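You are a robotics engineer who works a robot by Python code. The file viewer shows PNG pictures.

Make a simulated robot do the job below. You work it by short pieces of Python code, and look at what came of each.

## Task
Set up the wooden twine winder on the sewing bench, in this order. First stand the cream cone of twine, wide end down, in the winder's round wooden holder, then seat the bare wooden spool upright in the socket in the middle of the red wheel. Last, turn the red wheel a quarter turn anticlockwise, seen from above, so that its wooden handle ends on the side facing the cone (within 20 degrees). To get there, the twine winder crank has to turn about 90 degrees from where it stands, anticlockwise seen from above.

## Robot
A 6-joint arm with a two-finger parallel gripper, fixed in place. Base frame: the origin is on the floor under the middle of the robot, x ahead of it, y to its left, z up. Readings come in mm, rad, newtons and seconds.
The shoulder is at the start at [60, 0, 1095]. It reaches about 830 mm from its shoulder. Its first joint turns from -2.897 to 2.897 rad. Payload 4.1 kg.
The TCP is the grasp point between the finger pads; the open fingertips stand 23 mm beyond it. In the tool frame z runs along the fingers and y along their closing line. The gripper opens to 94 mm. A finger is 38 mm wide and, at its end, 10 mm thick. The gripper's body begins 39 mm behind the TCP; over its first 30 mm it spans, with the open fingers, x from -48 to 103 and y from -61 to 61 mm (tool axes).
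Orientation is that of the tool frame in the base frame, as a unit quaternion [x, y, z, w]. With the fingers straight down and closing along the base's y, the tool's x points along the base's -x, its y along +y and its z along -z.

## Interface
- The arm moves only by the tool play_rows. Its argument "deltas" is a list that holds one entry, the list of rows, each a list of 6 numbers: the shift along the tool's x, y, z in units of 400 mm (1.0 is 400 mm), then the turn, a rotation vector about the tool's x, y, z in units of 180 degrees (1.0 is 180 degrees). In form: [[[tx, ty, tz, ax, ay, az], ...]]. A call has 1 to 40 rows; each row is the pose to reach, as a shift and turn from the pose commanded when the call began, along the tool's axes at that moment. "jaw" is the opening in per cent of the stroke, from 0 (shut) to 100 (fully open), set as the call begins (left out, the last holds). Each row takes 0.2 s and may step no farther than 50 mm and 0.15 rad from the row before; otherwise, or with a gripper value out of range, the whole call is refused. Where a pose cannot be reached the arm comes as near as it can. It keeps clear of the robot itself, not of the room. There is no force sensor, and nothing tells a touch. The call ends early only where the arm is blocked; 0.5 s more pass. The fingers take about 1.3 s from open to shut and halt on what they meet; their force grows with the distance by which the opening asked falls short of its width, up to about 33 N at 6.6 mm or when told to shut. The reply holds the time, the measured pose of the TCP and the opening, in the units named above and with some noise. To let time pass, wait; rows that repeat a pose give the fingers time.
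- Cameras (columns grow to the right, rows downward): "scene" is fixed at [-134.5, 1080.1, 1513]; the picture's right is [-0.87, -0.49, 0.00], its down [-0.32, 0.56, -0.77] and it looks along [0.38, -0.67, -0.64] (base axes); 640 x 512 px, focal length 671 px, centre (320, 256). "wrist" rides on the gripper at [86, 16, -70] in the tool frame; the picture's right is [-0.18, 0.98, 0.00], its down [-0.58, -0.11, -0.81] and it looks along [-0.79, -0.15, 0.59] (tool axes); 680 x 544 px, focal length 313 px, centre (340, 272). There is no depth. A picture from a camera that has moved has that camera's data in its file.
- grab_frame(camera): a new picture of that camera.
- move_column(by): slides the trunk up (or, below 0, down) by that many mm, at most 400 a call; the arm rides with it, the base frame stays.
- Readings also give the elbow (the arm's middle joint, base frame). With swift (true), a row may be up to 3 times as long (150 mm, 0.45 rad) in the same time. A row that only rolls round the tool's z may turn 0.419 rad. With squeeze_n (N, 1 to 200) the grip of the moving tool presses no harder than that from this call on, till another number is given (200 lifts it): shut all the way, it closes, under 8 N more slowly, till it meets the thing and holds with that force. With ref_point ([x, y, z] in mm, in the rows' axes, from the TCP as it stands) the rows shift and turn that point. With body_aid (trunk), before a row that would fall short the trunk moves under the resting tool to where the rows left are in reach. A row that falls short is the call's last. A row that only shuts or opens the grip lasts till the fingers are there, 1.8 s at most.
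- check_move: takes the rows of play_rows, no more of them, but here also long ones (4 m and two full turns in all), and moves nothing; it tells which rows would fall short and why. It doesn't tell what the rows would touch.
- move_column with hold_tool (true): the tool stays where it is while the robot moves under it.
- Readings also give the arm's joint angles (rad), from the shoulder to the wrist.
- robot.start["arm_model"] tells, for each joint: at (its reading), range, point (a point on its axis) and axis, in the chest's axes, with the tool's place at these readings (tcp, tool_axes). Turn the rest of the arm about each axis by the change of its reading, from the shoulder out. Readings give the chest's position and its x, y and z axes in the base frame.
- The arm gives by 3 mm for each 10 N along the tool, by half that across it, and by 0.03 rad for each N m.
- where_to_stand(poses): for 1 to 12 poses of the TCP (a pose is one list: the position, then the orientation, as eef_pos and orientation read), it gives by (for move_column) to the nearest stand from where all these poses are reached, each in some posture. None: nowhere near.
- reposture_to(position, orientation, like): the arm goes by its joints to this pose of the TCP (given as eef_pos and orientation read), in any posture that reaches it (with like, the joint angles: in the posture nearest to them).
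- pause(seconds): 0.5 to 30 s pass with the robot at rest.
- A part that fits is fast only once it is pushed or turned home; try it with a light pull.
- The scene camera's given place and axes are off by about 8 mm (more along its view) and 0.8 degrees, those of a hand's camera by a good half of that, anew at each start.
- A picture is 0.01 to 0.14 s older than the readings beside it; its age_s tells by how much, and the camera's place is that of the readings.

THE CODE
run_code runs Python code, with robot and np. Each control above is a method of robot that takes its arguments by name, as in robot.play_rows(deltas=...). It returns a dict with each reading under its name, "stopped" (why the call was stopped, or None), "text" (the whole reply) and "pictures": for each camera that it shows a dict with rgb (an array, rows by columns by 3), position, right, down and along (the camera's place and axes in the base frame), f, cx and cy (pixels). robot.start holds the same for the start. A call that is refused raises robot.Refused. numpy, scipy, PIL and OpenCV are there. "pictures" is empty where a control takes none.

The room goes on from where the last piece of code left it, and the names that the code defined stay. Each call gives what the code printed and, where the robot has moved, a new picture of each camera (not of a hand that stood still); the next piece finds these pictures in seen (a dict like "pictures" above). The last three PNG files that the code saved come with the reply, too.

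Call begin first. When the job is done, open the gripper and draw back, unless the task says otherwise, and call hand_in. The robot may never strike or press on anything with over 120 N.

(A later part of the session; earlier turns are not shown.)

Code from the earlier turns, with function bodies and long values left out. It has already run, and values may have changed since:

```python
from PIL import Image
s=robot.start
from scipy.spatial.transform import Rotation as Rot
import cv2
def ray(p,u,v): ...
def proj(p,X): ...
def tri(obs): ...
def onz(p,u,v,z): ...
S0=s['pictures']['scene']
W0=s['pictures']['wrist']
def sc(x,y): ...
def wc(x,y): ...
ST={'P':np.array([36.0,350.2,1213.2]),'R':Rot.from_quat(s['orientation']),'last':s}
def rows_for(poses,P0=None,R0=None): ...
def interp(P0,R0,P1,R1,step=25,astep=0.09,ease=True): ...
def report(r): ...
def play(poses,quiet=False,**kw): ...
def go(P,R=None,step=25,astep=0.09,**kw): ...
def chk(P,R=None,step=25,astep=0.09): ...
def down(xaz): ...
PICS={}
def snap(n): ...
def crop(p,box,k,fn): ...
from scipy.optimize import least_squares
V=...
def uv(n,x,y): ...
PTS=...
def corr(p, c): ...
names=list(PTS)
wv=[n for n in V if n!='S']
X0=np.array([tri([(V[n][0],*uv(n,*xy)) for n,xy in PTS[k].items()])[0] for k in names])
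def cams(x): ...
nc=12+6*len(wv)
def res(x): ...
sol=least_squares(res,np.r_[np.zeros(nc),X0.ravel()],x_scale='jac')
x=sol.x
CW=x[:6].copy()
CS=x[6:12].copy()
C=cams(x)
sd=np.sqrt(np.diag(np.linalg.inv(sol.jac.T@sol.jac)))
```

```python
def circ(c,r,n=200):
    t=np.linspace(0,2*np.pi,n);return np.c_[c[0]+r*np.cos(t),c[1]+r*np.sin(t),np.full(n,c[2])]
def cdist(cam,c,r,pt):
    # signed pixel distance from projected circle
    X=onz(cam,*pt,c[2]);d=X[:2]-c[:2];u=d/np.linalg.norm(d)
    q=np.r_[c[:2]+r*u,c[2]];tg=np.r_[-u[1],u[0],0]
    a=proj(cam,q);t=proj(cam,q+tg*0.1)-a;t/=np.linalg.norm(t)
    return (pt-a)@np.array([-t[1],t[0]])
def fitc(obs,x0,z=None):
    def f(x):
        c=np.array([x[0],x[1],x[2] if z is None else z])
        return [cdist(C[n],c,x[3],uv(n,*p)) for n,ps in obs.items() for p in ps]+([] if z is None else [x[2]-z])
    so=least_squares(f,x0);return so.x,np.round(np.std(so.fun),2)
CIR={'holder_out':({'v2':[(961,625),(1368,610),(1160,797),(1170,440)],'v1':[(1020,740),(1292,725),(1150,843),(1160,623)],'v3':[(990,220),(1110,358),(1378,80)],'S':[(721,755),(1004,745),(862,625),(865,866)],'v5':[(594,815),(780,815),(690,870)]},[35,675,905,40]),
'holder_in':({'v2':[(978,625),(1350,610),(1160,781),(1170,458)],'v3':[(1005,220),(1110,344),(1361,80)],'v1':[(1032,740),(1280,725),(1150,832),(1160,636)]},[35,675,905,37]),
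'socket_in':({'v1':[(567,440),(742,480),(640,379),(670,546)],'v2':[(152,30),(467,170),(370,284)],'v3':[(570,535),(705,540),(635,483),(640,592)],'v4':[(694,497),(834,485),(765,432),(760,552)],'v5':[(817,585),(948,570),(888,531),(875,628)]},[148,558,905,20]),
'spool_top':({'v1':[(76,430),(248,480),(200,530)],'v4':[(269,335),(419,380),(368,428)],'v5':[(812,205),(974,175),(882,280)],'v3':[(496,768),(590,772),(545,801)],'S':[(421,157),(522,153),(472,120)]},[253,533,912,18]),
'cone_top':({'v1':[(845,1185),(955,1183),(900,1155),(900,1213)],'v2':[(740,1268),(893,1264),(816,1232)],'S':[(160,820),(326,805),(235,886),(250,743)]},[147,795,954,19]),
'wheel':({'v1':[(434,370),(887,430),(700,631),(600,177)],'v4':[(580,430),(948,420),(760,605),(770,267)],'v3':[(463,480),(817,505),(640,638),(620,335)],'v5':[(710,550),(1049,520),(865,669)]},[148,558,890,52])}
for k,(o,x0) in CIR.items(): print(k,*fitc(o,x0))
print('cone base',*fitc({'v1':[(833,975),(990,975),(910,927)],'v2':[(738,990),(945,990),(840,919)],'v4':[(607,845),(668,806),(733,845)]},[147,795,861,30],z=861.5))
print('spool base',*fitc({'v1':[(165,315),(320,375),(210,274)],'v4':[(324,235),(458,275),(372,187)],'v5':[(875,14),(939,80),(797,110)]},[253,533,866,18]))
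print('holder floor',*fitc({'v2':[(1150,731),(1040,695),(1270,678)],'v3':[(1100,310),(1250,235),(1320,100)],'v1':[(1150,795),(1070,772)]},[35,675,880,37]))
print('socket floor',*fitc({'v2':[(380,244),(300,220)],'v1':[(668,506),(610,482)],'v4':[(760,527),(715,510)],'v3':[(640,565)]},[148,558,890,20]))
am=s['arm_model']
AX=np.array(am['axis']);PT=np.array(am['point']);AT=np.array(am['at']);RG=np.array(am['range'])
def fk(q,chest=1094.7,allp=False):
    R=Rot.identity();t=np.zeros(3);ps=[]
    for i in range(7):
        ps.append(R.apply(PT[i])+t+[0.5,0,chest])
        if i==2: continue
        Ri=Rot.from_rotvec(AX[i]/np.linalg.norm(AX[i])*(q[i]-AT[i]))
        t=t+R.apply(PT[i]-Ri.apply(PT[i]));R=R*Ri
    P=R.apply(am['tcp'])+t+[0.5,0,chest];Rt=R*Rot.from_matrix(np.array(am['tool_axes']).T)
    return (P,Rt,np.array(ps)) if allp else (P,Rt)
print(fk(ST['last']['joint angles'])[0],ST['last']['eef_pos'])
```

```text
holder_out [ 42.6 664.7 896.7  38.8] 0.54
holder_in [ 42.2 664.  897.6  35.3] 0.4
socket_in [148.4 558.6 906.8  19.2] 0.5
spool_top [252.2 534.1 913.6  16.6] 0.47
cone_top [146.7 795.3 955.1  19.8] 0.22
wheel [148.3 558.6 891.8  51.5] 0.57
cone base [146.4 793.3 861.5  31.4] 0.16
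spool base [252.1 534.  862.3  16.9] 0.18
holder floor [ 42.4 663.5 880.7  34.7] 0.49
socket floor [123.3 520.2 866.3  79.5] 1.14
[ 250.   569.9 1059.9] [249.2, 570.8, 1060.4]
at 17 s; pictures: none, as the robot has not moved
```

```python
def side(az,pitch):
    a,p=np.radians([az,pitch]);z=np.array([np.cos(a)*np.cos(p),np.sin(a)*np.cos(p),-np.sin(p)]);x=np.array([np.cos(a)*np.sin(p),np.sin(a)*np.sin(p),np.cos(p)])
    return Rot.from_matrix(np.c_[x,np.cross(z,x),z])
def ik(P,R,q0,chest):
    idx=[0,1,3,4,5,6]
    def f(v):
        q=np.zeros(7);q[idx]=v;p,r=fk(q,chest);return np.r_[p-P,200*(r*R.inv()).as_rotvec()]
    so=least_squares(f,np.array(q0)[idx]);q=np.zeros(7);q[idx]=so.x;return q,np.linalg.norm(so.fun)
np.set_printoptions(precision=2,suppress=True)
for q0 in ([-1.5,1.2,0,.5,1.5,.3,1.5],[-1.5,1.2,0,.5,-1.5,.3,-1.5],):
  for P,R in [([146.6,794.5,935],side(70,20)),([146.6,794.5,1000],side(70,20)),([124,732,959],side(70,20)),([110,700,1050],side(70,20)),([42,664,1000],side(75,20)),([42,664,952],side(75,20))]:
    q,e=ik(np.array(P),R,q0,1035);print(P,q,round(e,2),fk(q,1035,True)[2][[3,5]].ravel())
print('platform',tri([(C['S'],421,178),(C['W0'],254,143)]),tri([(C['S'],419,211),(C['W0'],245,176)]),tri([(C['S'],421,178),(C['W0'],245,176)]),tri([(C['S'],419,211),(C['W0'],254,143)]))
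print(onz(C['S'],555,497,861),onz(C['S'],400,240,861))
```

```text
[146.6, 794.5, 935] [-1.53  1.31  0.    0.62  1.59 -0.28  1.66] 0.0 [  74.76  310.56 1080.21   89.7   638.23  995.59]
[146.6, 794.5, 1000] [-1.53  1.2   0.    0.63  1.9  -0.3   1.33] 0.0 [  74.47  303.95 1113.26   89.71  638.23 1060.6 ]
[124, 732, 959] [-1.56  0.97  0.    1.2   0.95 -0.39  2.35] 0.0 [  63.73  278.07 1181.25   67.09  575.72 1019.56]
[110, 700, 1050] [-1.58  0.72  0.    1.37  1.18 -0.37  2.12] 0.0 [  57.37  233.12 1245.69   53.09  543.73 1110.57]
[42, 664, 1000] [-1.69  0.69  0.    1.58  0.85 -0.48  2.49] 0.0 [  32.91  225.81 1251.78   -1.07  503.36 1060.56]
[42, 664, 952] [-1.69  0.79  0.    1.58  0.74 -0.55  2.62] 0.0 [  30.56  245.04 1229.41   -1.07  503.36 1012.56]
[146.6, 794.5, 935] [-1.53  1.31  0.    0.62 -1.56  0.28 -1.48] 0.0 [  74.77  310.55 1080.27   89.75  638.2   995.55]
[146.6, 794.5, 1000] [-1.53  1.2   0.    0.63 -1.24  0.3  -1.81] 0.0 [  74.46  303.93 1113.32   89.74  638.2  1060.54]
[124, 732, 959] [-1.56  0.97  0.    1.2  -2.19  0.39 -0.79] 0.0 [  63.76  278.05 1181.28   67.16  575.7  1019.57]
[110, 700, 1050] [-1.58  0.72  0.    1.37 -1.96  0.37 -1.03] 0.0 [  57.39  233.1  1245.71   53.16  543.7  1110.56]
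[42, 664, 1000] [-1.69  0.69  0.    1.58 -2.29  0.48 -0.66] 0.0 [  32.94  225.79 1251.8    -1.    503.34 1060.58]
[42, 664, 952] [-1.69  0.79  0.    1.58 -2.41  0.55 -0.52] 0.0 [  30.59  245.02 1229.44   -1.    503.35 1012.58]
platform (array([155.64, 220.33, 927.59]), [16.0, 16.0]) (array([201.74, 168.18, 852.44]), [24.7, 24.7]) (array([183.19, 189.31, 917.14]), [3.8, 3.8]) (array([175.93, 194.88, 854.61]), [1.0, 1.0])
[-156.86  611.93  861.  ] [167.36 290.56 861.  ]
at 17 s; pictures: none, as the robot has not moved
```

```python
print('cabinet foot',onz(C['S'],455,248,0),onz(C['S'],405,248,0))
r=go([110,540,1120],down(-30))
def jpath(q0,q1,chest,n):
    return [fk(np.array(q0)+(np.array(q1)-q0)*t,chest) for t in np.linspace(0,1,n+1)[1:]]
q0=np.array(r['joint angles']);ch=r['chest position'][2]
q1,e=ik(np.array([110,700,1080]),side(70,20),[-1.58,0.72,0,1.37,-1.96,0.37,-1.03],ch)
path=jpath(q0,q1,ch,30);path[-1]=(np.array([110,700,1080.]),side(70,20))
print(q1);print(np.array([p for p,_ in path])[::3])
print(robot.check_move(deltas=[rows_for(path)])['text'])
```

```text
cabinet foot [ 366.05 -796.6     0.  ] [ 521.82 -707.75    0.  ]
t 18.7 pos [108.1, 538.1, 1118.5] err [-1.9 -1.9 -1.5] aerr(deg) [-0.08  0.14 -0.02] gap 94.0 q [-1.48, 0.59, 0.0, 1.203, 0.002, 1.349, -1.14] chest 1094.7 stopped None
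[-1.58  0.76  0.    1.39 -2.1   0.4  -0.88]
[[ 119.7   541.53 1113.28]
 [ 149.12  553.96 1103.97]
 [ 173.67  569.14 1101.17]
 [ 191.39  587.06 1103.05]
 [ 200.88  607.19 1107.4 ]
 [ 201.47  628.52 1111.89]
 [ 193.29  649.66 1114.25]
 [ 177.25  669.   1112.58]
 [ 154.97  684.92 1105.49]
 [ 128.61  695.94 1092.26]]
every row is in reach
at 19 s; pictures: scene, wrist
```

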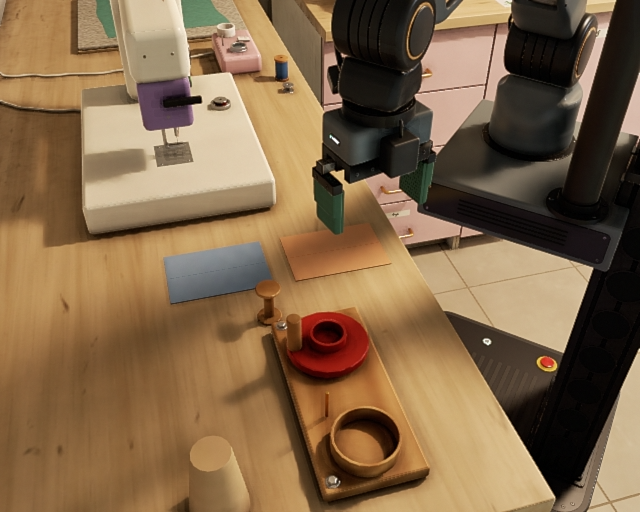

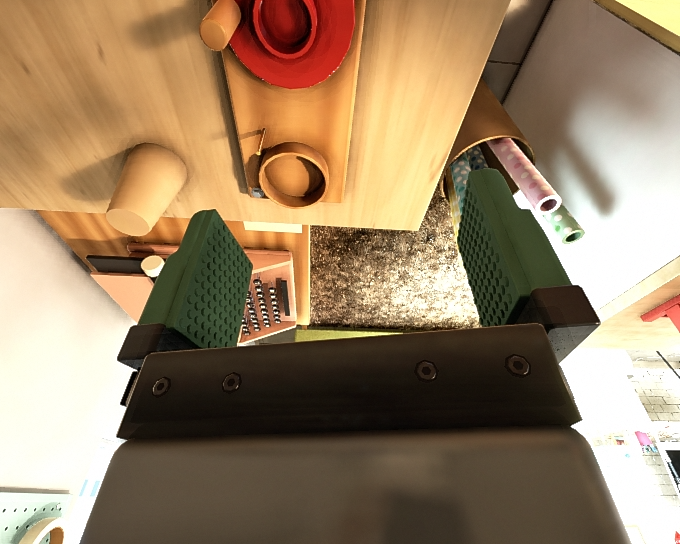

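```python
snap('v6')
r=play(path)
snap('v7')
crop(PICS['v7']['wrist'],(100,0,580,400),3,'a.png')
```

```text
t 25.4 pos [109.7, 700.6, 1079.7] err [-0.3  0.6 -0.3] aerr(deg) [ 0.11 -0.06 -0.11] gap 94.0 q [-1.587, 0.766, 0.0, 1.386, -2.101, 0.401, -0.873] chest 1094.7 stopped None
at 25 s; pictures: scene, wrist, a.png
```

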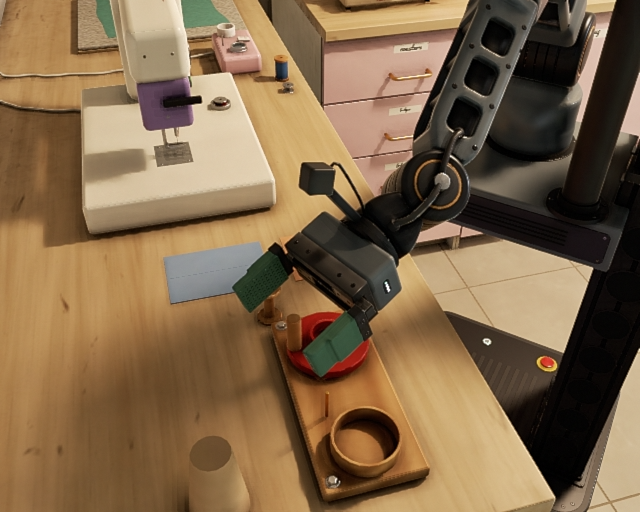

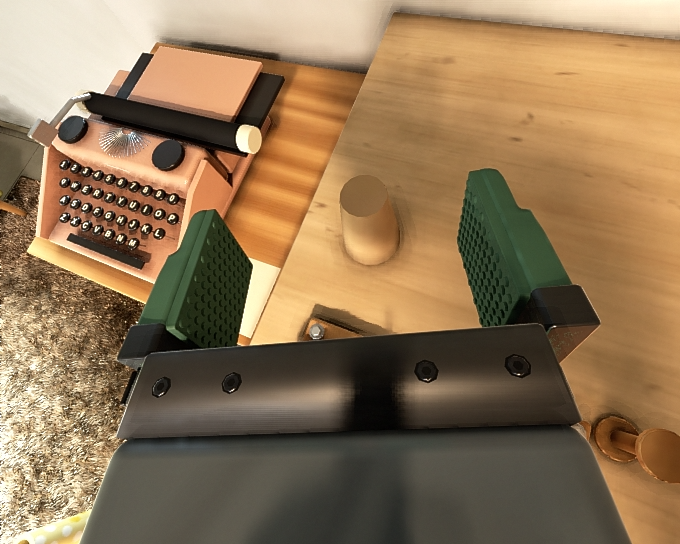

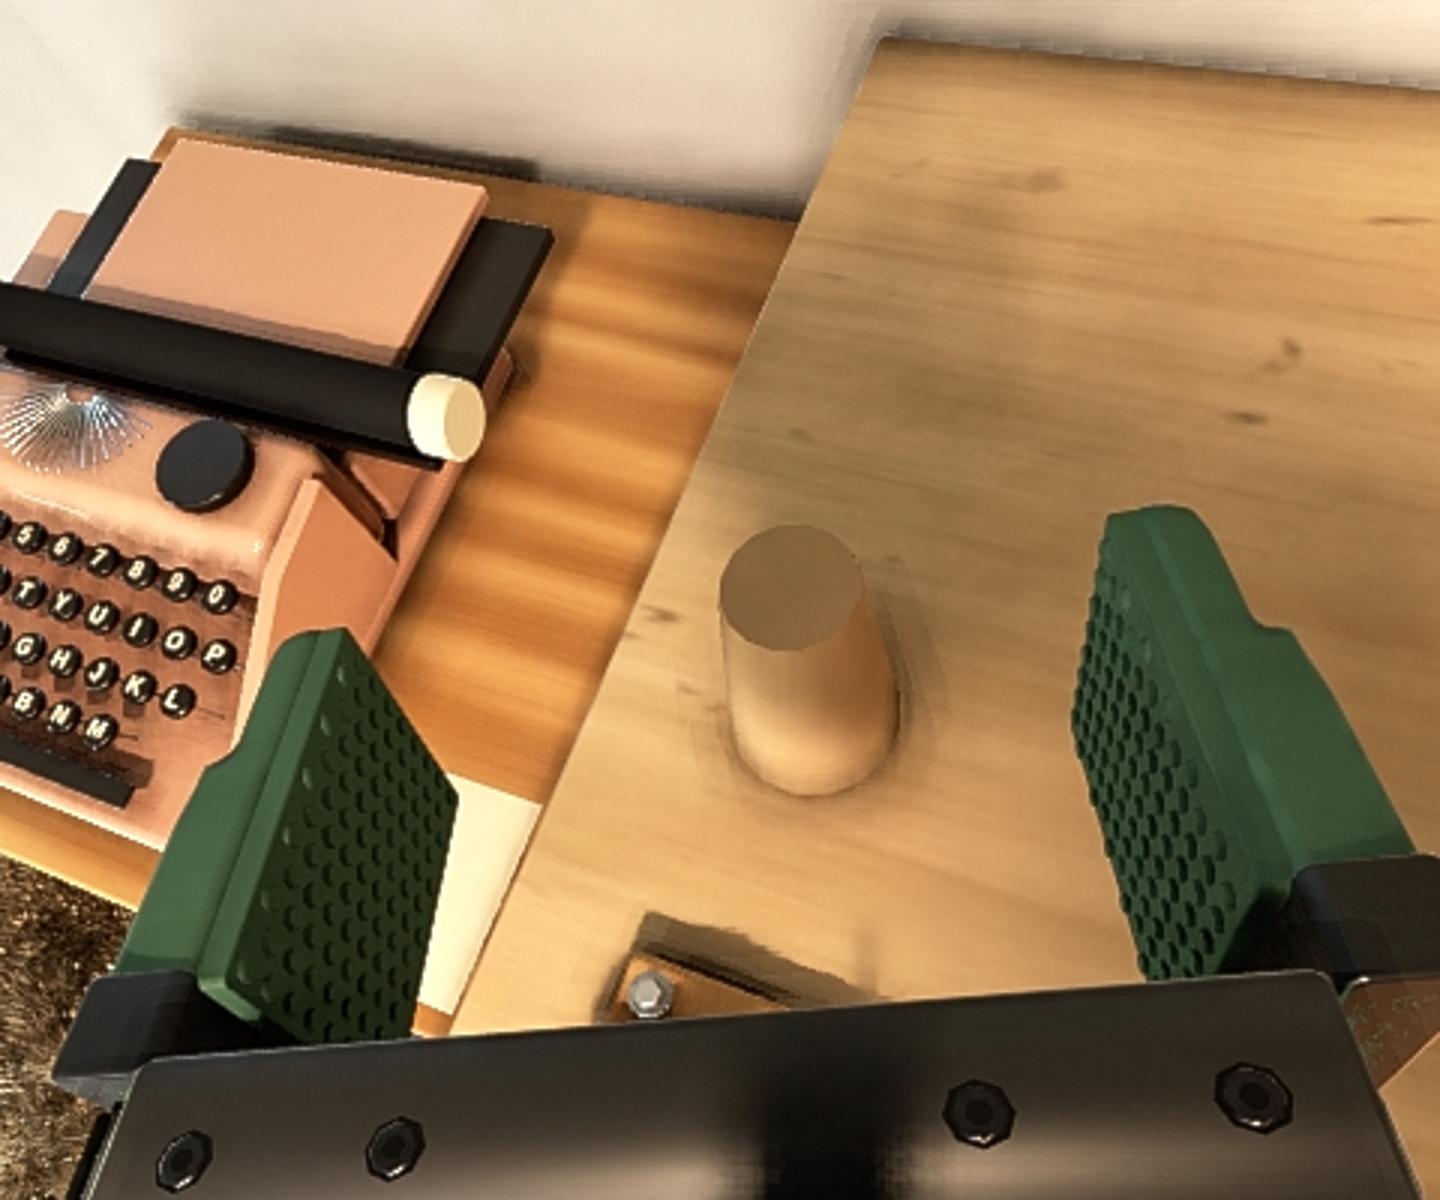

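```python
r=robot.move_column(by=-60);ST['P']=ST['P']+[0,0,-60];report(r)
snap('v8')
chk([50,620,1040],side(70,20))
r=go([50,620,1040],side(70,20));snap('v9')
crop(PICS['v8']['wrist'],(100,0,580,400),3,'b.png')
crop(PICS['v9']['wrist'],(200,60,680,460),3,'c.png')
```

```text
t 26.7 pos [109.3, 700.0, 1022.0] err [-0.7  0.   2. ] aerr(deg) [ 0.16 -0.02 -0.18] gap 94.0 q [-1.587, 0.766, 0.0, 1.382, -2.096, 0.4, -0.878] chest 1035.9 stopped None
every row is in reach
t 28.2 pos [47.9, 619.0, 1040.7] err [-2.1 -1.   0.7] aerr(deg) [ 0.19 -0.   -0.05] gap 94.0 q [-1.719, 0.518, 0.0, 1.745, -2.105, 0.55, -0.78] chest 1036.0 stopped None
at 28 s; pictures: scene, wrist, b.png, c.png
```

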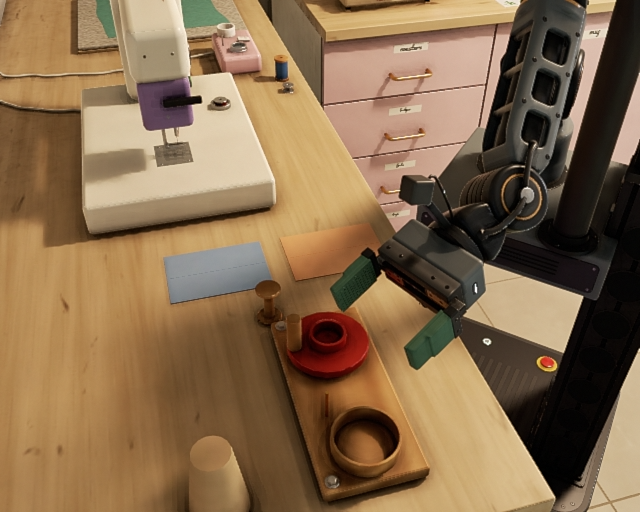

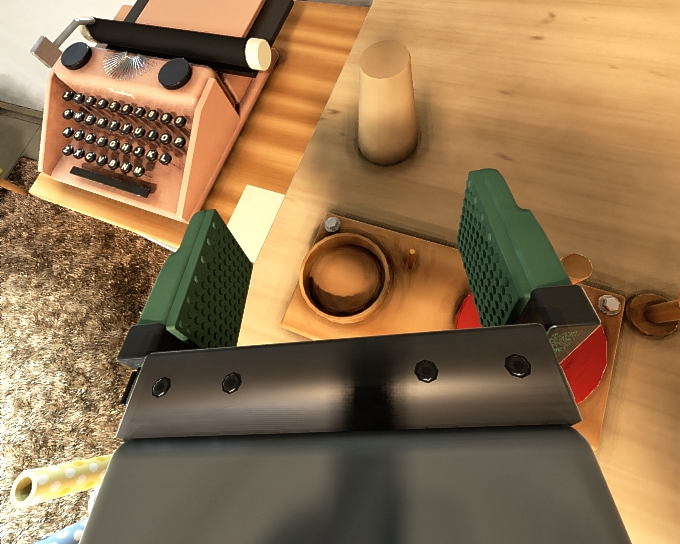

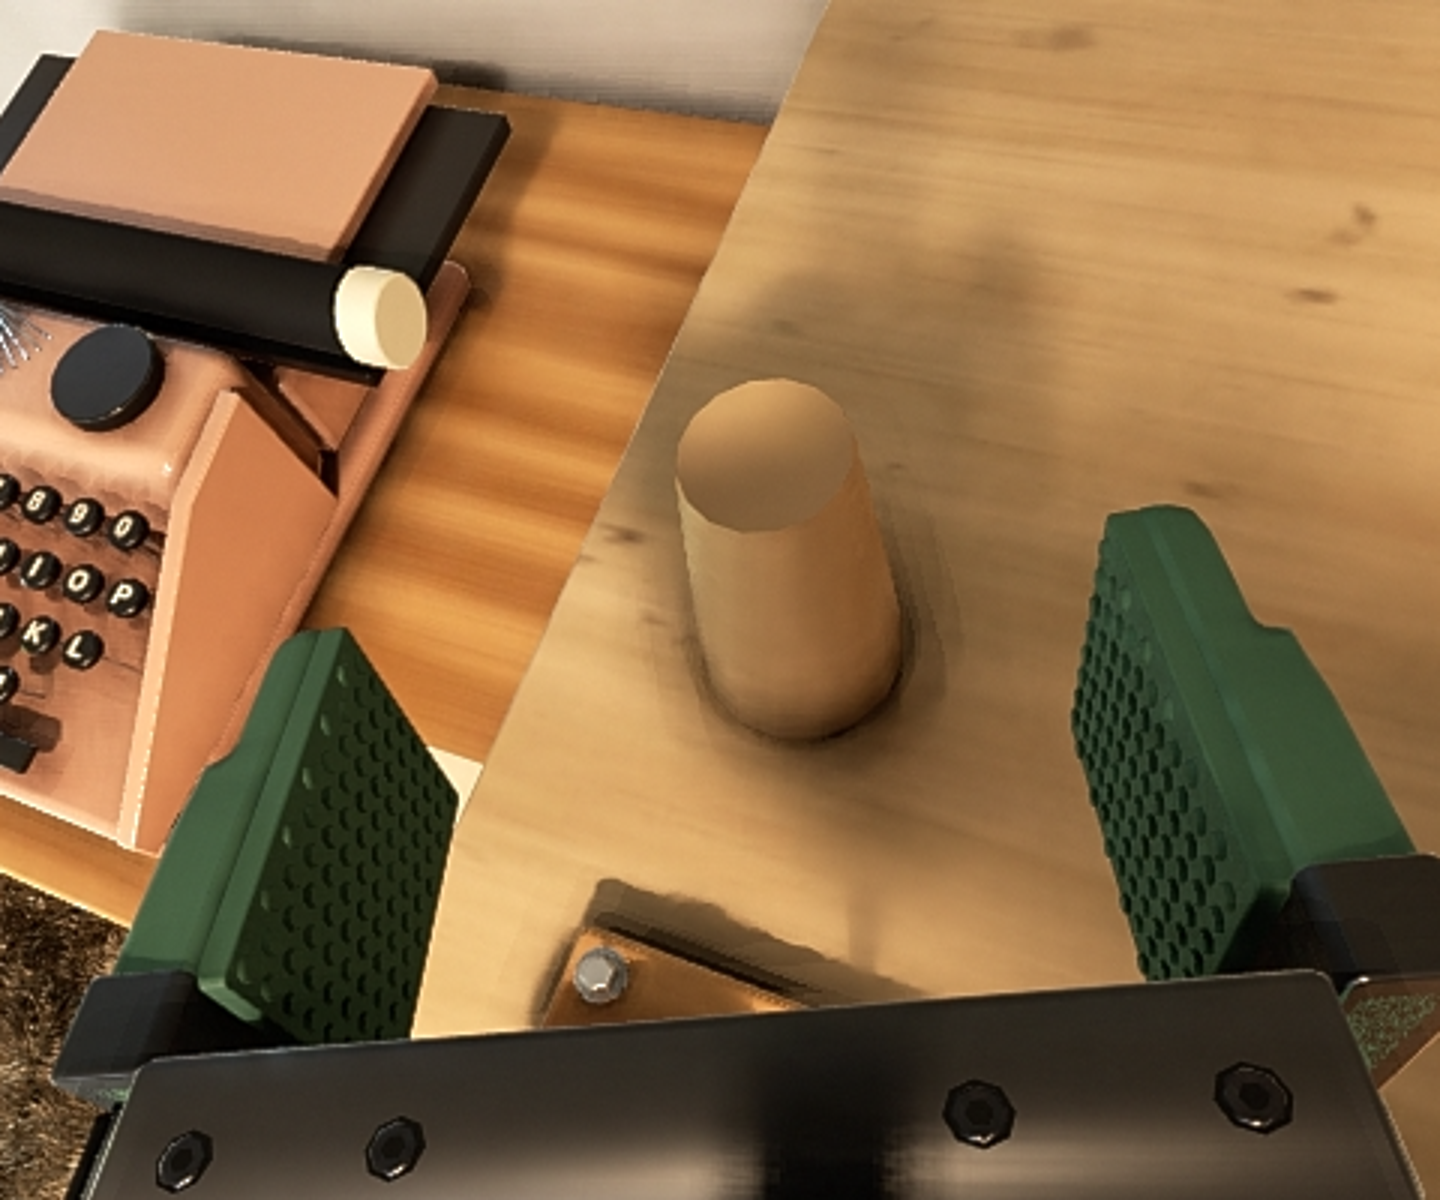

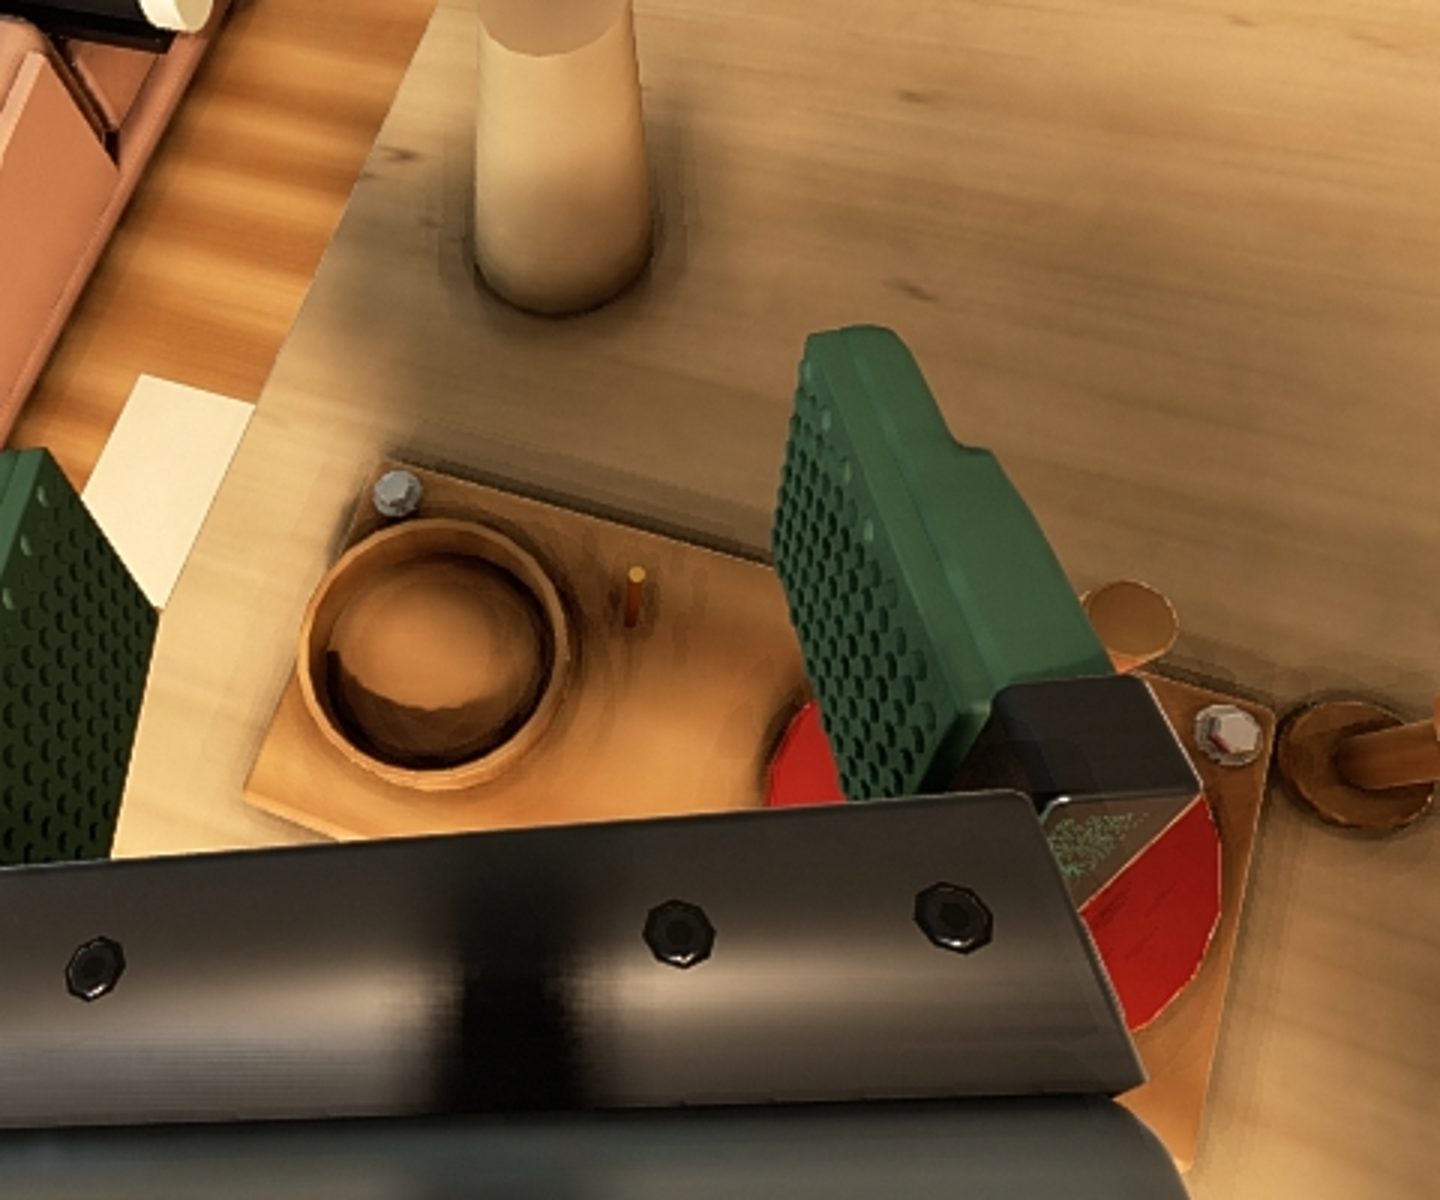

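```python
V['v7']=(PICS['v7']['wrist'],100,0,3);V['v8']=(PICS['v8']['wrist'],100,0,3);V['v9']=(PICS['v9']['wrist'],200,60,3)
PTS['bolt2'].update(v7=(648,995),v8=(598,973),v9=(397,491))
PTS['bolt1'].update(v9=(1233,733))
PTS['pintop'].update(v9=(637,574))
PTS['pinbase'].update(v9=(632,622))
PTS['handle'].update(v9=(1131,619))
PTS['conetop'].update(v7=(792,589),v8=(768,457))
def BA():
    global names,wv,nc,x,CW,CS,C
    names=list(PTS);wv=[n for n in V if n!='S'];nc=12+6*len(wv)
    X0=np.array([tri([(V[n][0],*uv(n,*xy)) for n,xy in PTS[k].items()])[0] for k in names])
    sol=least_squares(res,np.r_[np.zeros(nc),X0.ravel()],x_scale='jac')
    x=sol.x;CW=x[:6].copy();CS=x[6:12].copy();C=cams(x)
    print('cost',sol.cost,len(sol.fun));print(CW[:3],np.degrees(CW[3:]),CS[:3],np.degrees(CS[3:]))
    sd=np.sqrt(np.diag(np.linalg.inv(sol.jac.T@sol.jac)))
    for i,k in enumerate(names): print(k,x[nc+3*i:nc+3*i+3],sd[nc+3*i:nc+3*i+3],max(np.abs(proj(C[n],x[nc+3*i:nc+3*i+3])-uv(n,*xy)).max() for n,xy in PTS[k].items()).round(1))
BA()
CIR['holder_out'][0]['v9']=[(298,660),(568,640),(440,519),(425,787)]
CIR['holder_in'][0]['v9']=[(310,660),(555,640),(440,531),(425,773)]
CIR['cone_top'][0].update(v7=[(720,598),(864,580),(798,525),(785,651)],v8=[(677,468),(858,445),(780,379),(755,532)])
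for k,(o,x0) in CIR.items(): print(k,*fitc(o,x0))
print('cone base',*fitc({'v1':[(833,975),(990,975),(910,927)],'v2':[(738,990),(945,990),(840,919)],'v4':[(607,845),(668,806),(733,845)],'v7':[(815,795),(750,768),(897,720)],'v8':[(800,739),(715,690),(902,640)],'v9':[(560,315),(478,265),(652,240)]},[147,795,861,30]))
```

```text
cost 29.174308542952097 180
[-1.26 -3.35 -5.3 ] [ 0.06  0.06 -0.13] [-2.54 -7.85  9.43] [0.   0.28 0.1 ]
handle [179.46 588.82 942.11] [0.43 0.44 0.84] 0.4
pintop [ 99.49 650.45 919.11] [0.34 0.51 0.97] 0.4
pinbase [ 99.56 650.46 877.31] [0.36 0.53 1.08] 0.8
bolt1 [220.16 554.78 880.76] [0.53 0.49 0.98] 0.3
bolt2 [ 53.17 722.   880.14] [0.41 0.71 1.16] 0.6
spooltop [253.25 533.33 912.92] [0.57 0.55 0.92] 0.5
conetop [148.07 794.95 953.87] [0.56 1.01 1.08] 0.5
socket [148.81 558.1  905.44] [0.44 0.46 0.94] 0.6
blue [387.27 579.97 860.67] [1.87 1.1  1.77] 0.1
blue2 [280.76 475.64 862.06] [1.89 0.81 2.05] 0.0
holder_out [ 42.84 664.66 896.6   38.95] 0.69
holder_in [ 42.49 663.85 897.97  35.35] 0.46
socket_in [148.68 558.37 906.87  19.2 ] 0.48
spool_top [252.5  533.68 913.74  16.63] 0.44
cone_top [147.88 795.09 954.86  19.94] 0.36
wheel [148.66 558.44 891.78  51.52] 0.55
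cone base [147.37 795.01 859.72  31.42] 0.36
at 28 s; pictures: none, as the robot has not moved
```

```python
Rg=side(70,20);G=np.array([147.7,795,935.]);pre=G-70*Rg.apply([0,0,1])
go(pre+[0,0,55],Rg)
chk(G,Rg)
go(pre,Rg,step=15)
def overlay(p,curves,box,k,fn,cc=None):
    if cc is not None: p=corr(p,cc)
    im=np.array(Image.fromarray(p['rgb']).crop(box).resize(((box[2]-box[0])*k,(box[3]-box[1])*k),Image.BICUBIC))
    for c in curves:
        q=(proj(p,c)-box[:2])*k
        for a in q[::2]: cv2.circle(im,(int(round(a[0])),int(round(a[1]))),1,(0,255,255),-1)
    Image.fromarray(im).save(fn)
P_=snap('c1')
overlay(P_['wrist'],[circ([147.7,795,954.5],20),circ([147.7,795,861],31)],(100,0,580,400),3,'a.png',CW)
```

```text
t 30.1 pos [125.6, 732.9, 1014.4] err [ 0.4  -0.29  0.46] aerr(deg) [ 0.06  0.02 -0.07] gap 94.0 q [-1.557, 0.885, 0.0, 1.189, -1.96, 0.344, -1.04] chest 1036.0 stopped None
every row is in reach
t 31.4 pos [123.2, 734.7, 958.9] err [-2.    1.51 -0.04] aerr(deg) [ 0.16 -0.02 -0.18] gap 94.0 q [-1.56, 0.977, 0.0, 1.192, -2.178, 0.394, -0.805] chest 1036.0 stopped None
at 31 s; pictures: scene, wrist, a.png
```

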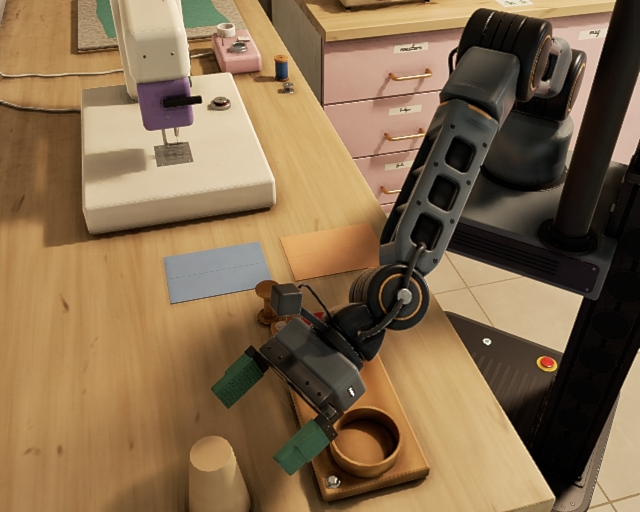

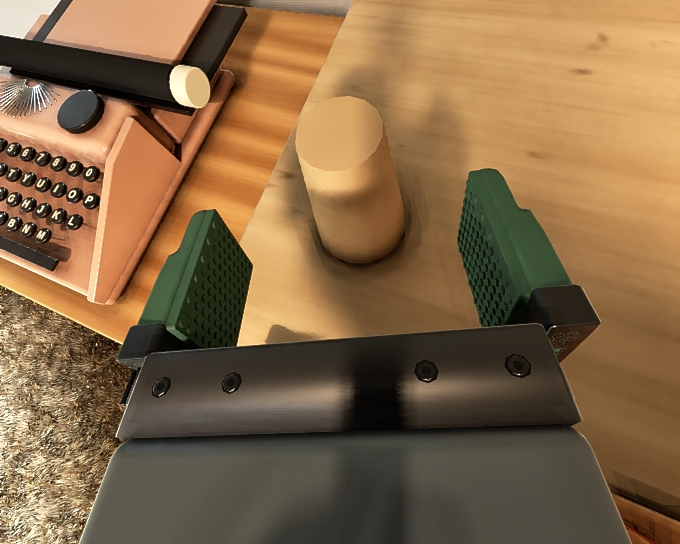

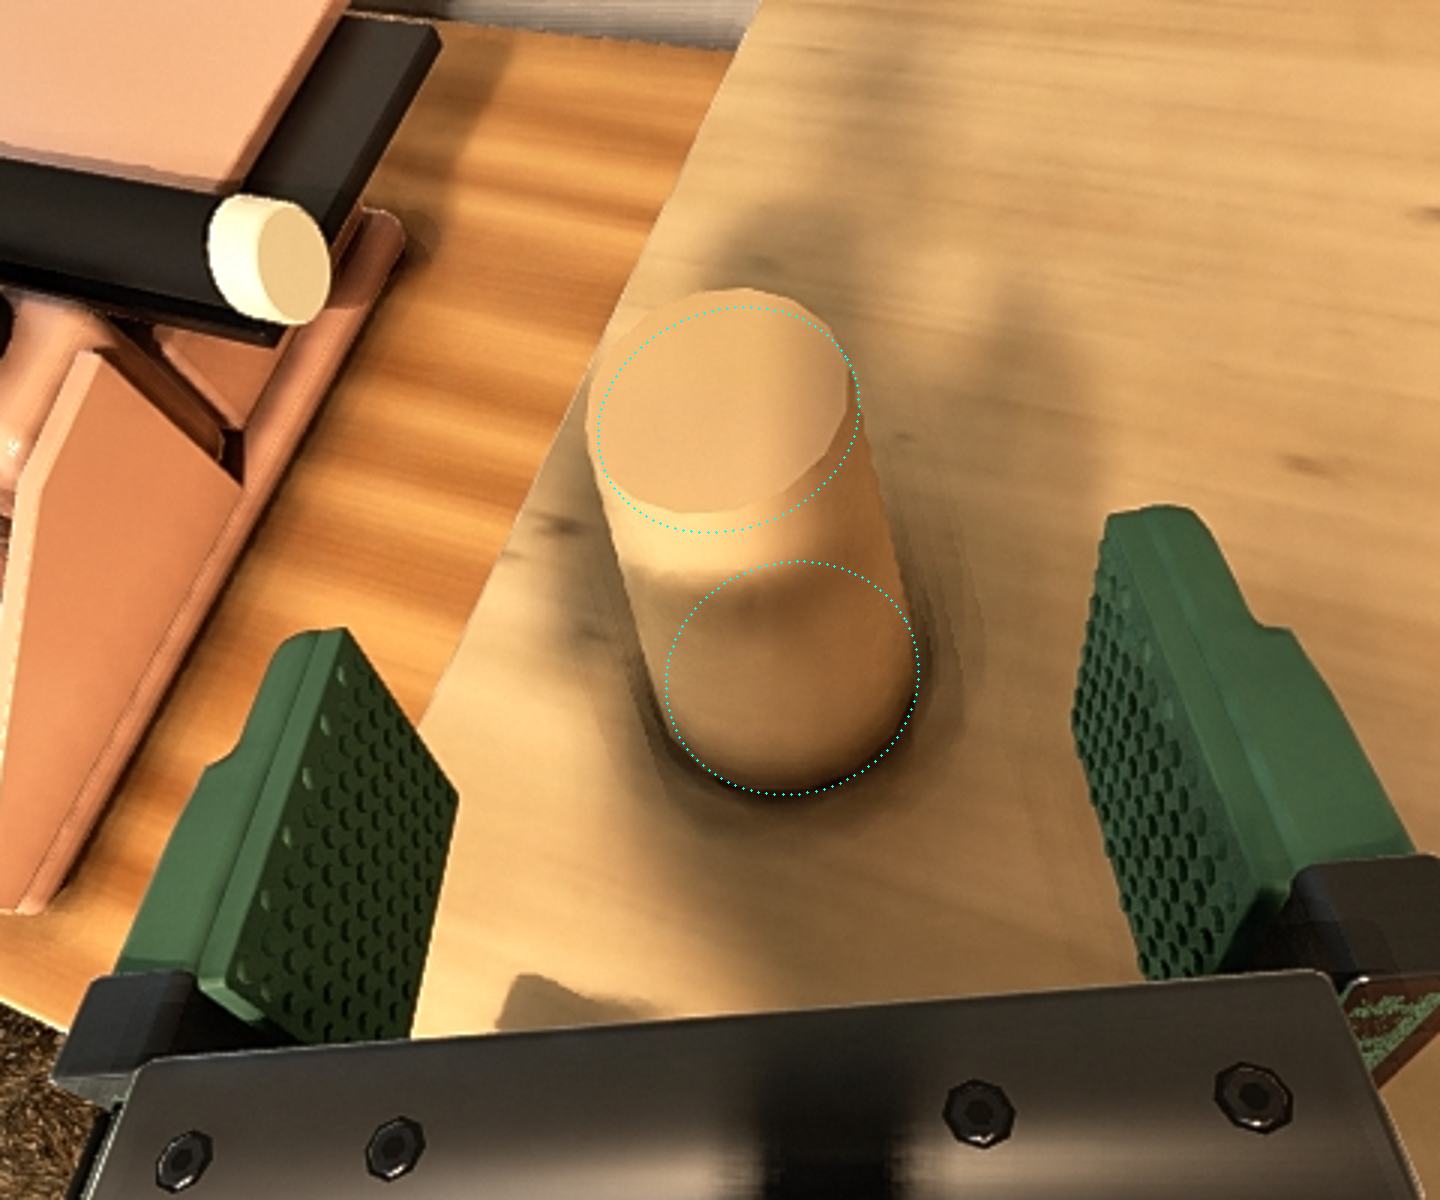

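```python
L=[robot.grab_frame(camera='wrist') for i in range(8)]
print(L[0].keys())
A=np.array([l['pictures']['wrist']['position'] for l in L]);print(A,A.std(0))
print(A.mean(0),P_['wrist']['position'],ST['P']+ST['R'].apply([86,16,-70]))
A=np.array([l['pictures']['wrist']['along'] for l in L]);print(A.std(0)*1000)
p=corr(L[-1]['pictures']['wrist'],CW)
print(onz(p,100+718/3,401/3,954.5))
```

```text
dict_keys(['stopped', 'text', 'taken', 'pictures'])
[[ 126.1  695.8 1066.4]
 [ 126.1  695.8 1066.4]
 [ 126.1  695.8 1066.4]
 [ 126.1  695.8 1066.4]
 [ 126.1  695.8 1066.4]
 [ 126.1  695.8 1066.4]
 [ 126.1  695.8 1066.4]
 [ 126.1  695.8 1066.4]] [0. 0. 0.]
[ 126.1  695.8 1066.4] [ 126.1  695.8 1066.4] [ 127.8   693.54 1063.7 ]
[0. 0. 0.]
[147.83 797.98 954.5 ]
at 31 s; pictures: none, as the robot has not moved
```

```python
A=[];B=[];Q=[]
for i in range(6):
    r=robot.pause(seconds=0.5);p=robot.grab_frame(camera='wrist')['pictures']['wrist']
    Rm=Rot.from_quat(r['orientation'])
    A.append(r['eef_pos']);B.append(p['position']);Q.append(fk(r['joint angles'],r['chest position'][2])[0])
    print(r['eef_pos'],p['position'],Rm.inv().apply(p['position']-r['eef_pos']),Q[-1],onz(corr(p,CW),100+718/3,401/3,954.5))
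print(np.mean(A,0),np.std(A,0),np.mean(B,0),np.std(B,0),np.mean(Q,0),ST['P'])
```

```text
[123.3, 734.7, 959.2] [ 126.2  695.8 1066.7] [ 89.09  15.95 -69.9 ] [124.13 733.4  959.91] [147.97 798.2  954.5 ]
[123.3, 734.7, 959.3] [ 126.1  695.8 1066.8] [ 89.08  15.85 -69.94] [124.13 733.4  959.91] [147.88 798.3  954.5 ]
[123.3, 734.7, 959.2] [ 126.1  695.8 1066.8] [ 89.17  15.85 -69.97] [124.13 733.4  959.91] [147.89 798.29 954.5 ]
[123.3, 734.7, 959.2] [ 126.1  695.8 1066.7] [ 89.08  15.85 -69.94] [124.13 733.4  959.91] [147.87 798.2  954.5 ]
[123.3, 734.7, 959.2] [ 126.1  695.8 1066.7] [ 89.08  15.85 -69.94] [124.13 733.4  959.91] [147.87 798.2  954.5 ]
[123.3, 734.7, 959.2] [ 126.1  695.8 1066.8] [ 89.17  15.85 -69.97] [124.13 733.4  959.91] [147.89 798.29 954.5 ]
[123.3  734.7  959.22] [0.   0.   0.04] [ 126.12  695.8  1066.75] [0.04 0.   0.05] [124.13 733.4  959.91] [125.2  733.19 958.94]
at 34 s; pictures: scene, wrist
```

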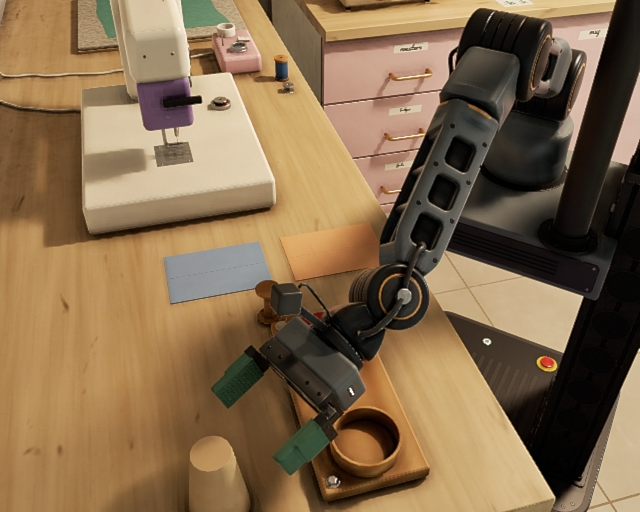

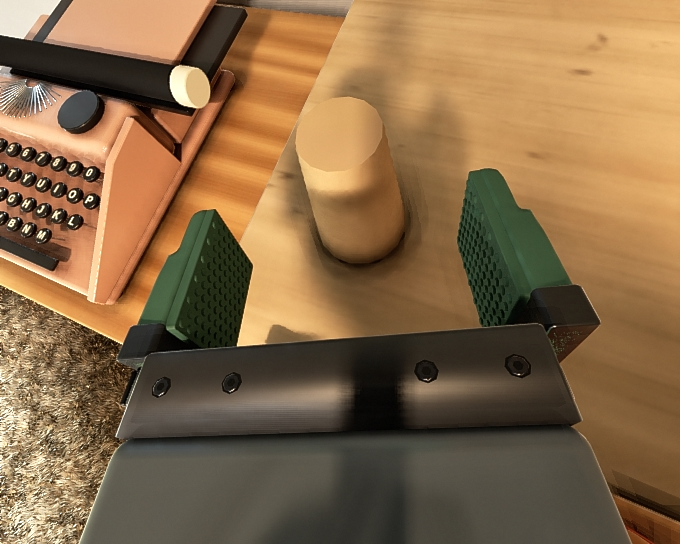

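```python
CMD={'W0':([36.0,350.2,1213.2],Rot.from_quat(s['orientation'])),'v1':([60,520,1120],down(-90)),'v2':([60,610,1040],down(-90)),'v3':([70,570,1060],down(-160)),'v4':([170,500,1060],down(-70)),'v5':([250,570,1060],down(-10)),'v7':([110,700,1080],Rg),'v8':([110,700,1020.6],Rg),'v9':([50,620,1040.6],Rg),'c1':(pre+[0,0,.6],Rg)}
RAW={n:V[n][0] for n in V};RAW['c1']=P_['wrist']
ts=[];rs=[]
for n,(P,R) in CMD.items():
    p=RAW[n];ts.append(R.inv().apply(p['position']-P));rs.append(R.inv()*Rot.from_matrix(np.c_[p['right'],p['down'],p['along']]))
TM=np.mean(ts,0);RM=Rot.concatenate(rs).mean()
print(np.array(ts),TM,np.degrees([(RM.inv()*a).as_rotvec() for a in rs]))
TM=np.array([86,16,-70.])*.5+TM*.5
def camcmd(p,P,R,w=0.8):
    M=R*RM;Mr=Rot.from_matrix(np.c_[p['right'],p['down'],p['along']])
    M=(M*Rot.from_rotvec((M.inv()*Mr).as_rotvec()*0.5)).as_matrix()
    q=dict(p);q.update(position=w*(np.array(P)+R.apply(TM))+(1-w)*p['position'],right=M[:,0],down=M[:,1],along=M[:,2]);return q
V['c1']=(RAW['c1'],100,0,3);PTS['conetop']['c1']=(718,405)
for n in CMD: V[n]=(camcmd(RAW[n],*CMD[n]),)+V[n][1:]
BA()
CIR['cone_top'][0]['c1']=[(586,420),(850,380),(745,288),(695,514)]
for k,(o,x0) in CIR.items(): print(k,*fitc(o,x0))
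```

```text
[[ 84.97  16.17 -69.2 ]
 [ 86.8   15.   -70.1 ]
 [ 84.8   13.2  -71.5 ]
 [ 87.78  16.41 -68.6 ]
 [ 85.78  16.64 -67.4 ]
 [ 86.13  15.68 -69.3 ]
 [ 86.52  14.52 -69.58]
 [ 85.86  16.12 -69.06]
 [ 86.93  14.65 -71.38]
 [ 88.5   13.63 -69.27]] [ 86.41  15.2  -69.54] [[ 0.03 -0.04 -0.06]
 [-0.11  0.09 -0.04]
 [-0.   -0.01 -0.14]
 [-0.26  0.06 -0.12]
 [-0.11 -0.1   0.23]
 [ 0.04 -0.04 -0.1 ]
 [ 0.09  0.09  0.01]
 [ 0.09  0.02  0.07]
 [ 0.12 -0.03  0.07]
 [ 0.11 -0.04  0.08]]
cost 32.446966382751725 188
[-1.81 -3.14 -5.72] [ 0.03  0.14 -0.27] [-1.14 -9.05 10.19] [-0.04  0.16 -0.06]
handle [179.49 588.68 942.49] [0.42 0.44 0.81] 0.4
pintop [ 99.34 649.9  919.77] [0.33 0.51 0.95] 0.5
pinbase [ 99.46 649.9  877.95] [0.36 0.53 1.07] 0.8
bolt1 [220.46 554.71 881.09] [0.52 0.49 0.96] 0.4
bolt2 [ 52.97 721.16 880.79] [0.4  0.71 1.15] 0.5
spooltop [253.72 533.37 913.36] [0.57 0.55 0.9 ] 0.5
conetop [147.58 794.41 954.47] [0.53 1.01 1.05] 0.4
socket [149.   557.77 905.97] [0.43 0.46 0.92] 0.6
blue [387.45 580.21 860.52] [1.88 1.1  1.77] 0.1
blue2 [282.16 475.41 861.55] [1.9  0.82 2.06] 0.0
holder_out [ 42.85 663.94 897.24  38.89] 0.61
holder_in [ 42.53 663.25 898.35  35.33] 0.44
socket_in [148.75 558.12 907.27  19.19] 0.52
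spool_top [253.   533.69 914.11  16.68] 0.52
cone_top [147.44 794.69 955.66  19.95] 0.41
wheel [148.87 558.08 892.32  51.55] 0.6
at 34 s; pictures: none, as the robot has not moved
```

```python
G=np.array([147.4,794.7,935.])
go(G,Rg,step=10);
```

```text
t 36.6 pos [146.9, 796.0, 935.8] err [-0.5  1.3  0.8] aerr(deg) [ 0.11 -0.06 -0.11] gap 94.0 q [-1.527, 1.314, 0.0, 0.614, -1.55, 0.288, -1.484] chest 1036.0 stopped None
at 37 s; pictures: scene, wrist
```

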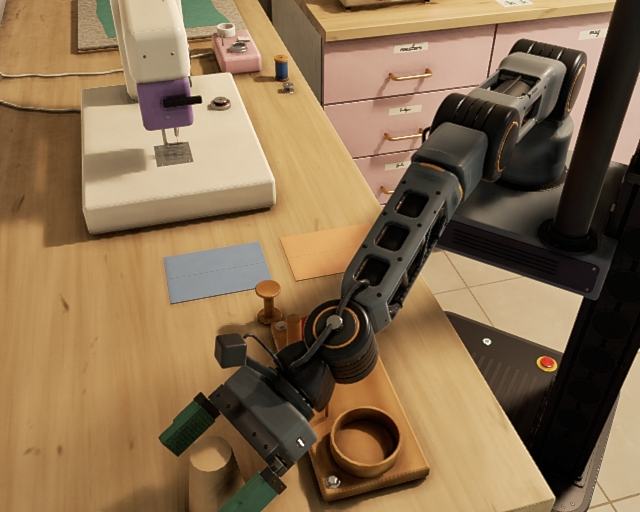

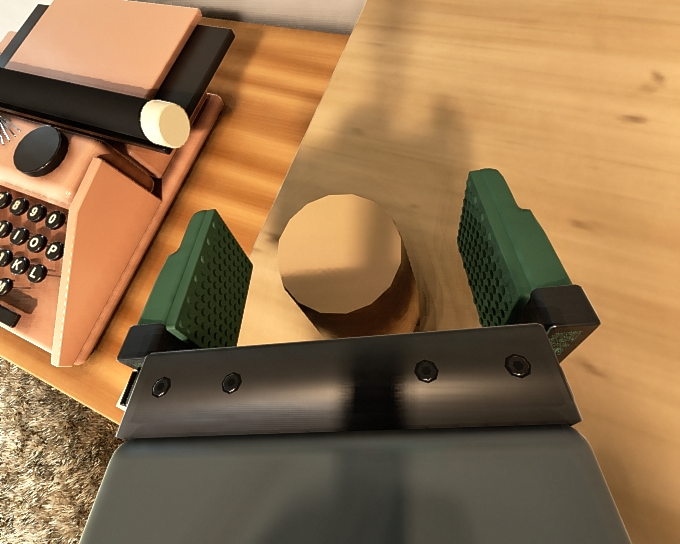

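```python
def wsnap(n):
    P=snap(n);P['w']=corr(camcmd(P['wrist'],ST['P'],ST['R']),CW);P['s']=corr(P['scene'],CS);P['pose']=(ST['P'].copy(),ST['R']);return P
def grip(jaw,n=6,**kw): return play([(ST['P'],ST['R'])]*n,jaw=jaw,**kw)
P_=wsnap('c2')
overlay(P_['w'],[circ([147.4,794.7,955.3],20),circ([147.4,794.7,861],31)],(200,130,520,380),3,'a.png')
grip(62,4)
grip(0,7,squeeze_n=20)
P_=wsnap('c3')
overlay(P_['w'],[circ([147.4,794.7,955.3],20),circ([147.4,794.7,861],31)],(200,130,520,380),3,'b.png')
```

```text
t 38.1 pos [144.9, 795.8, 936.1] err [-2.5  1.1  1.1] aerr(deg) [ 0.11 -0.06 -0.11] gap 58.0 q [-1.527, 1.314, 0.0, 0.613, -1.543, 0.288, -1.492] chest 1036.0 stopped None
t 40.3 pos [145.1, 795.8, 936.0] err [-2.3  1.1  1. ] aerr(deg) [ 0.06  0.02 -0.07] gap 49.5 q [-1.525, 1.314, 0.0, 0.611, -1.538, 0.288, -1.497] chest 1036.0 stopped None
at 40 s; pictures: scene, wrist, a.png, b.png
```

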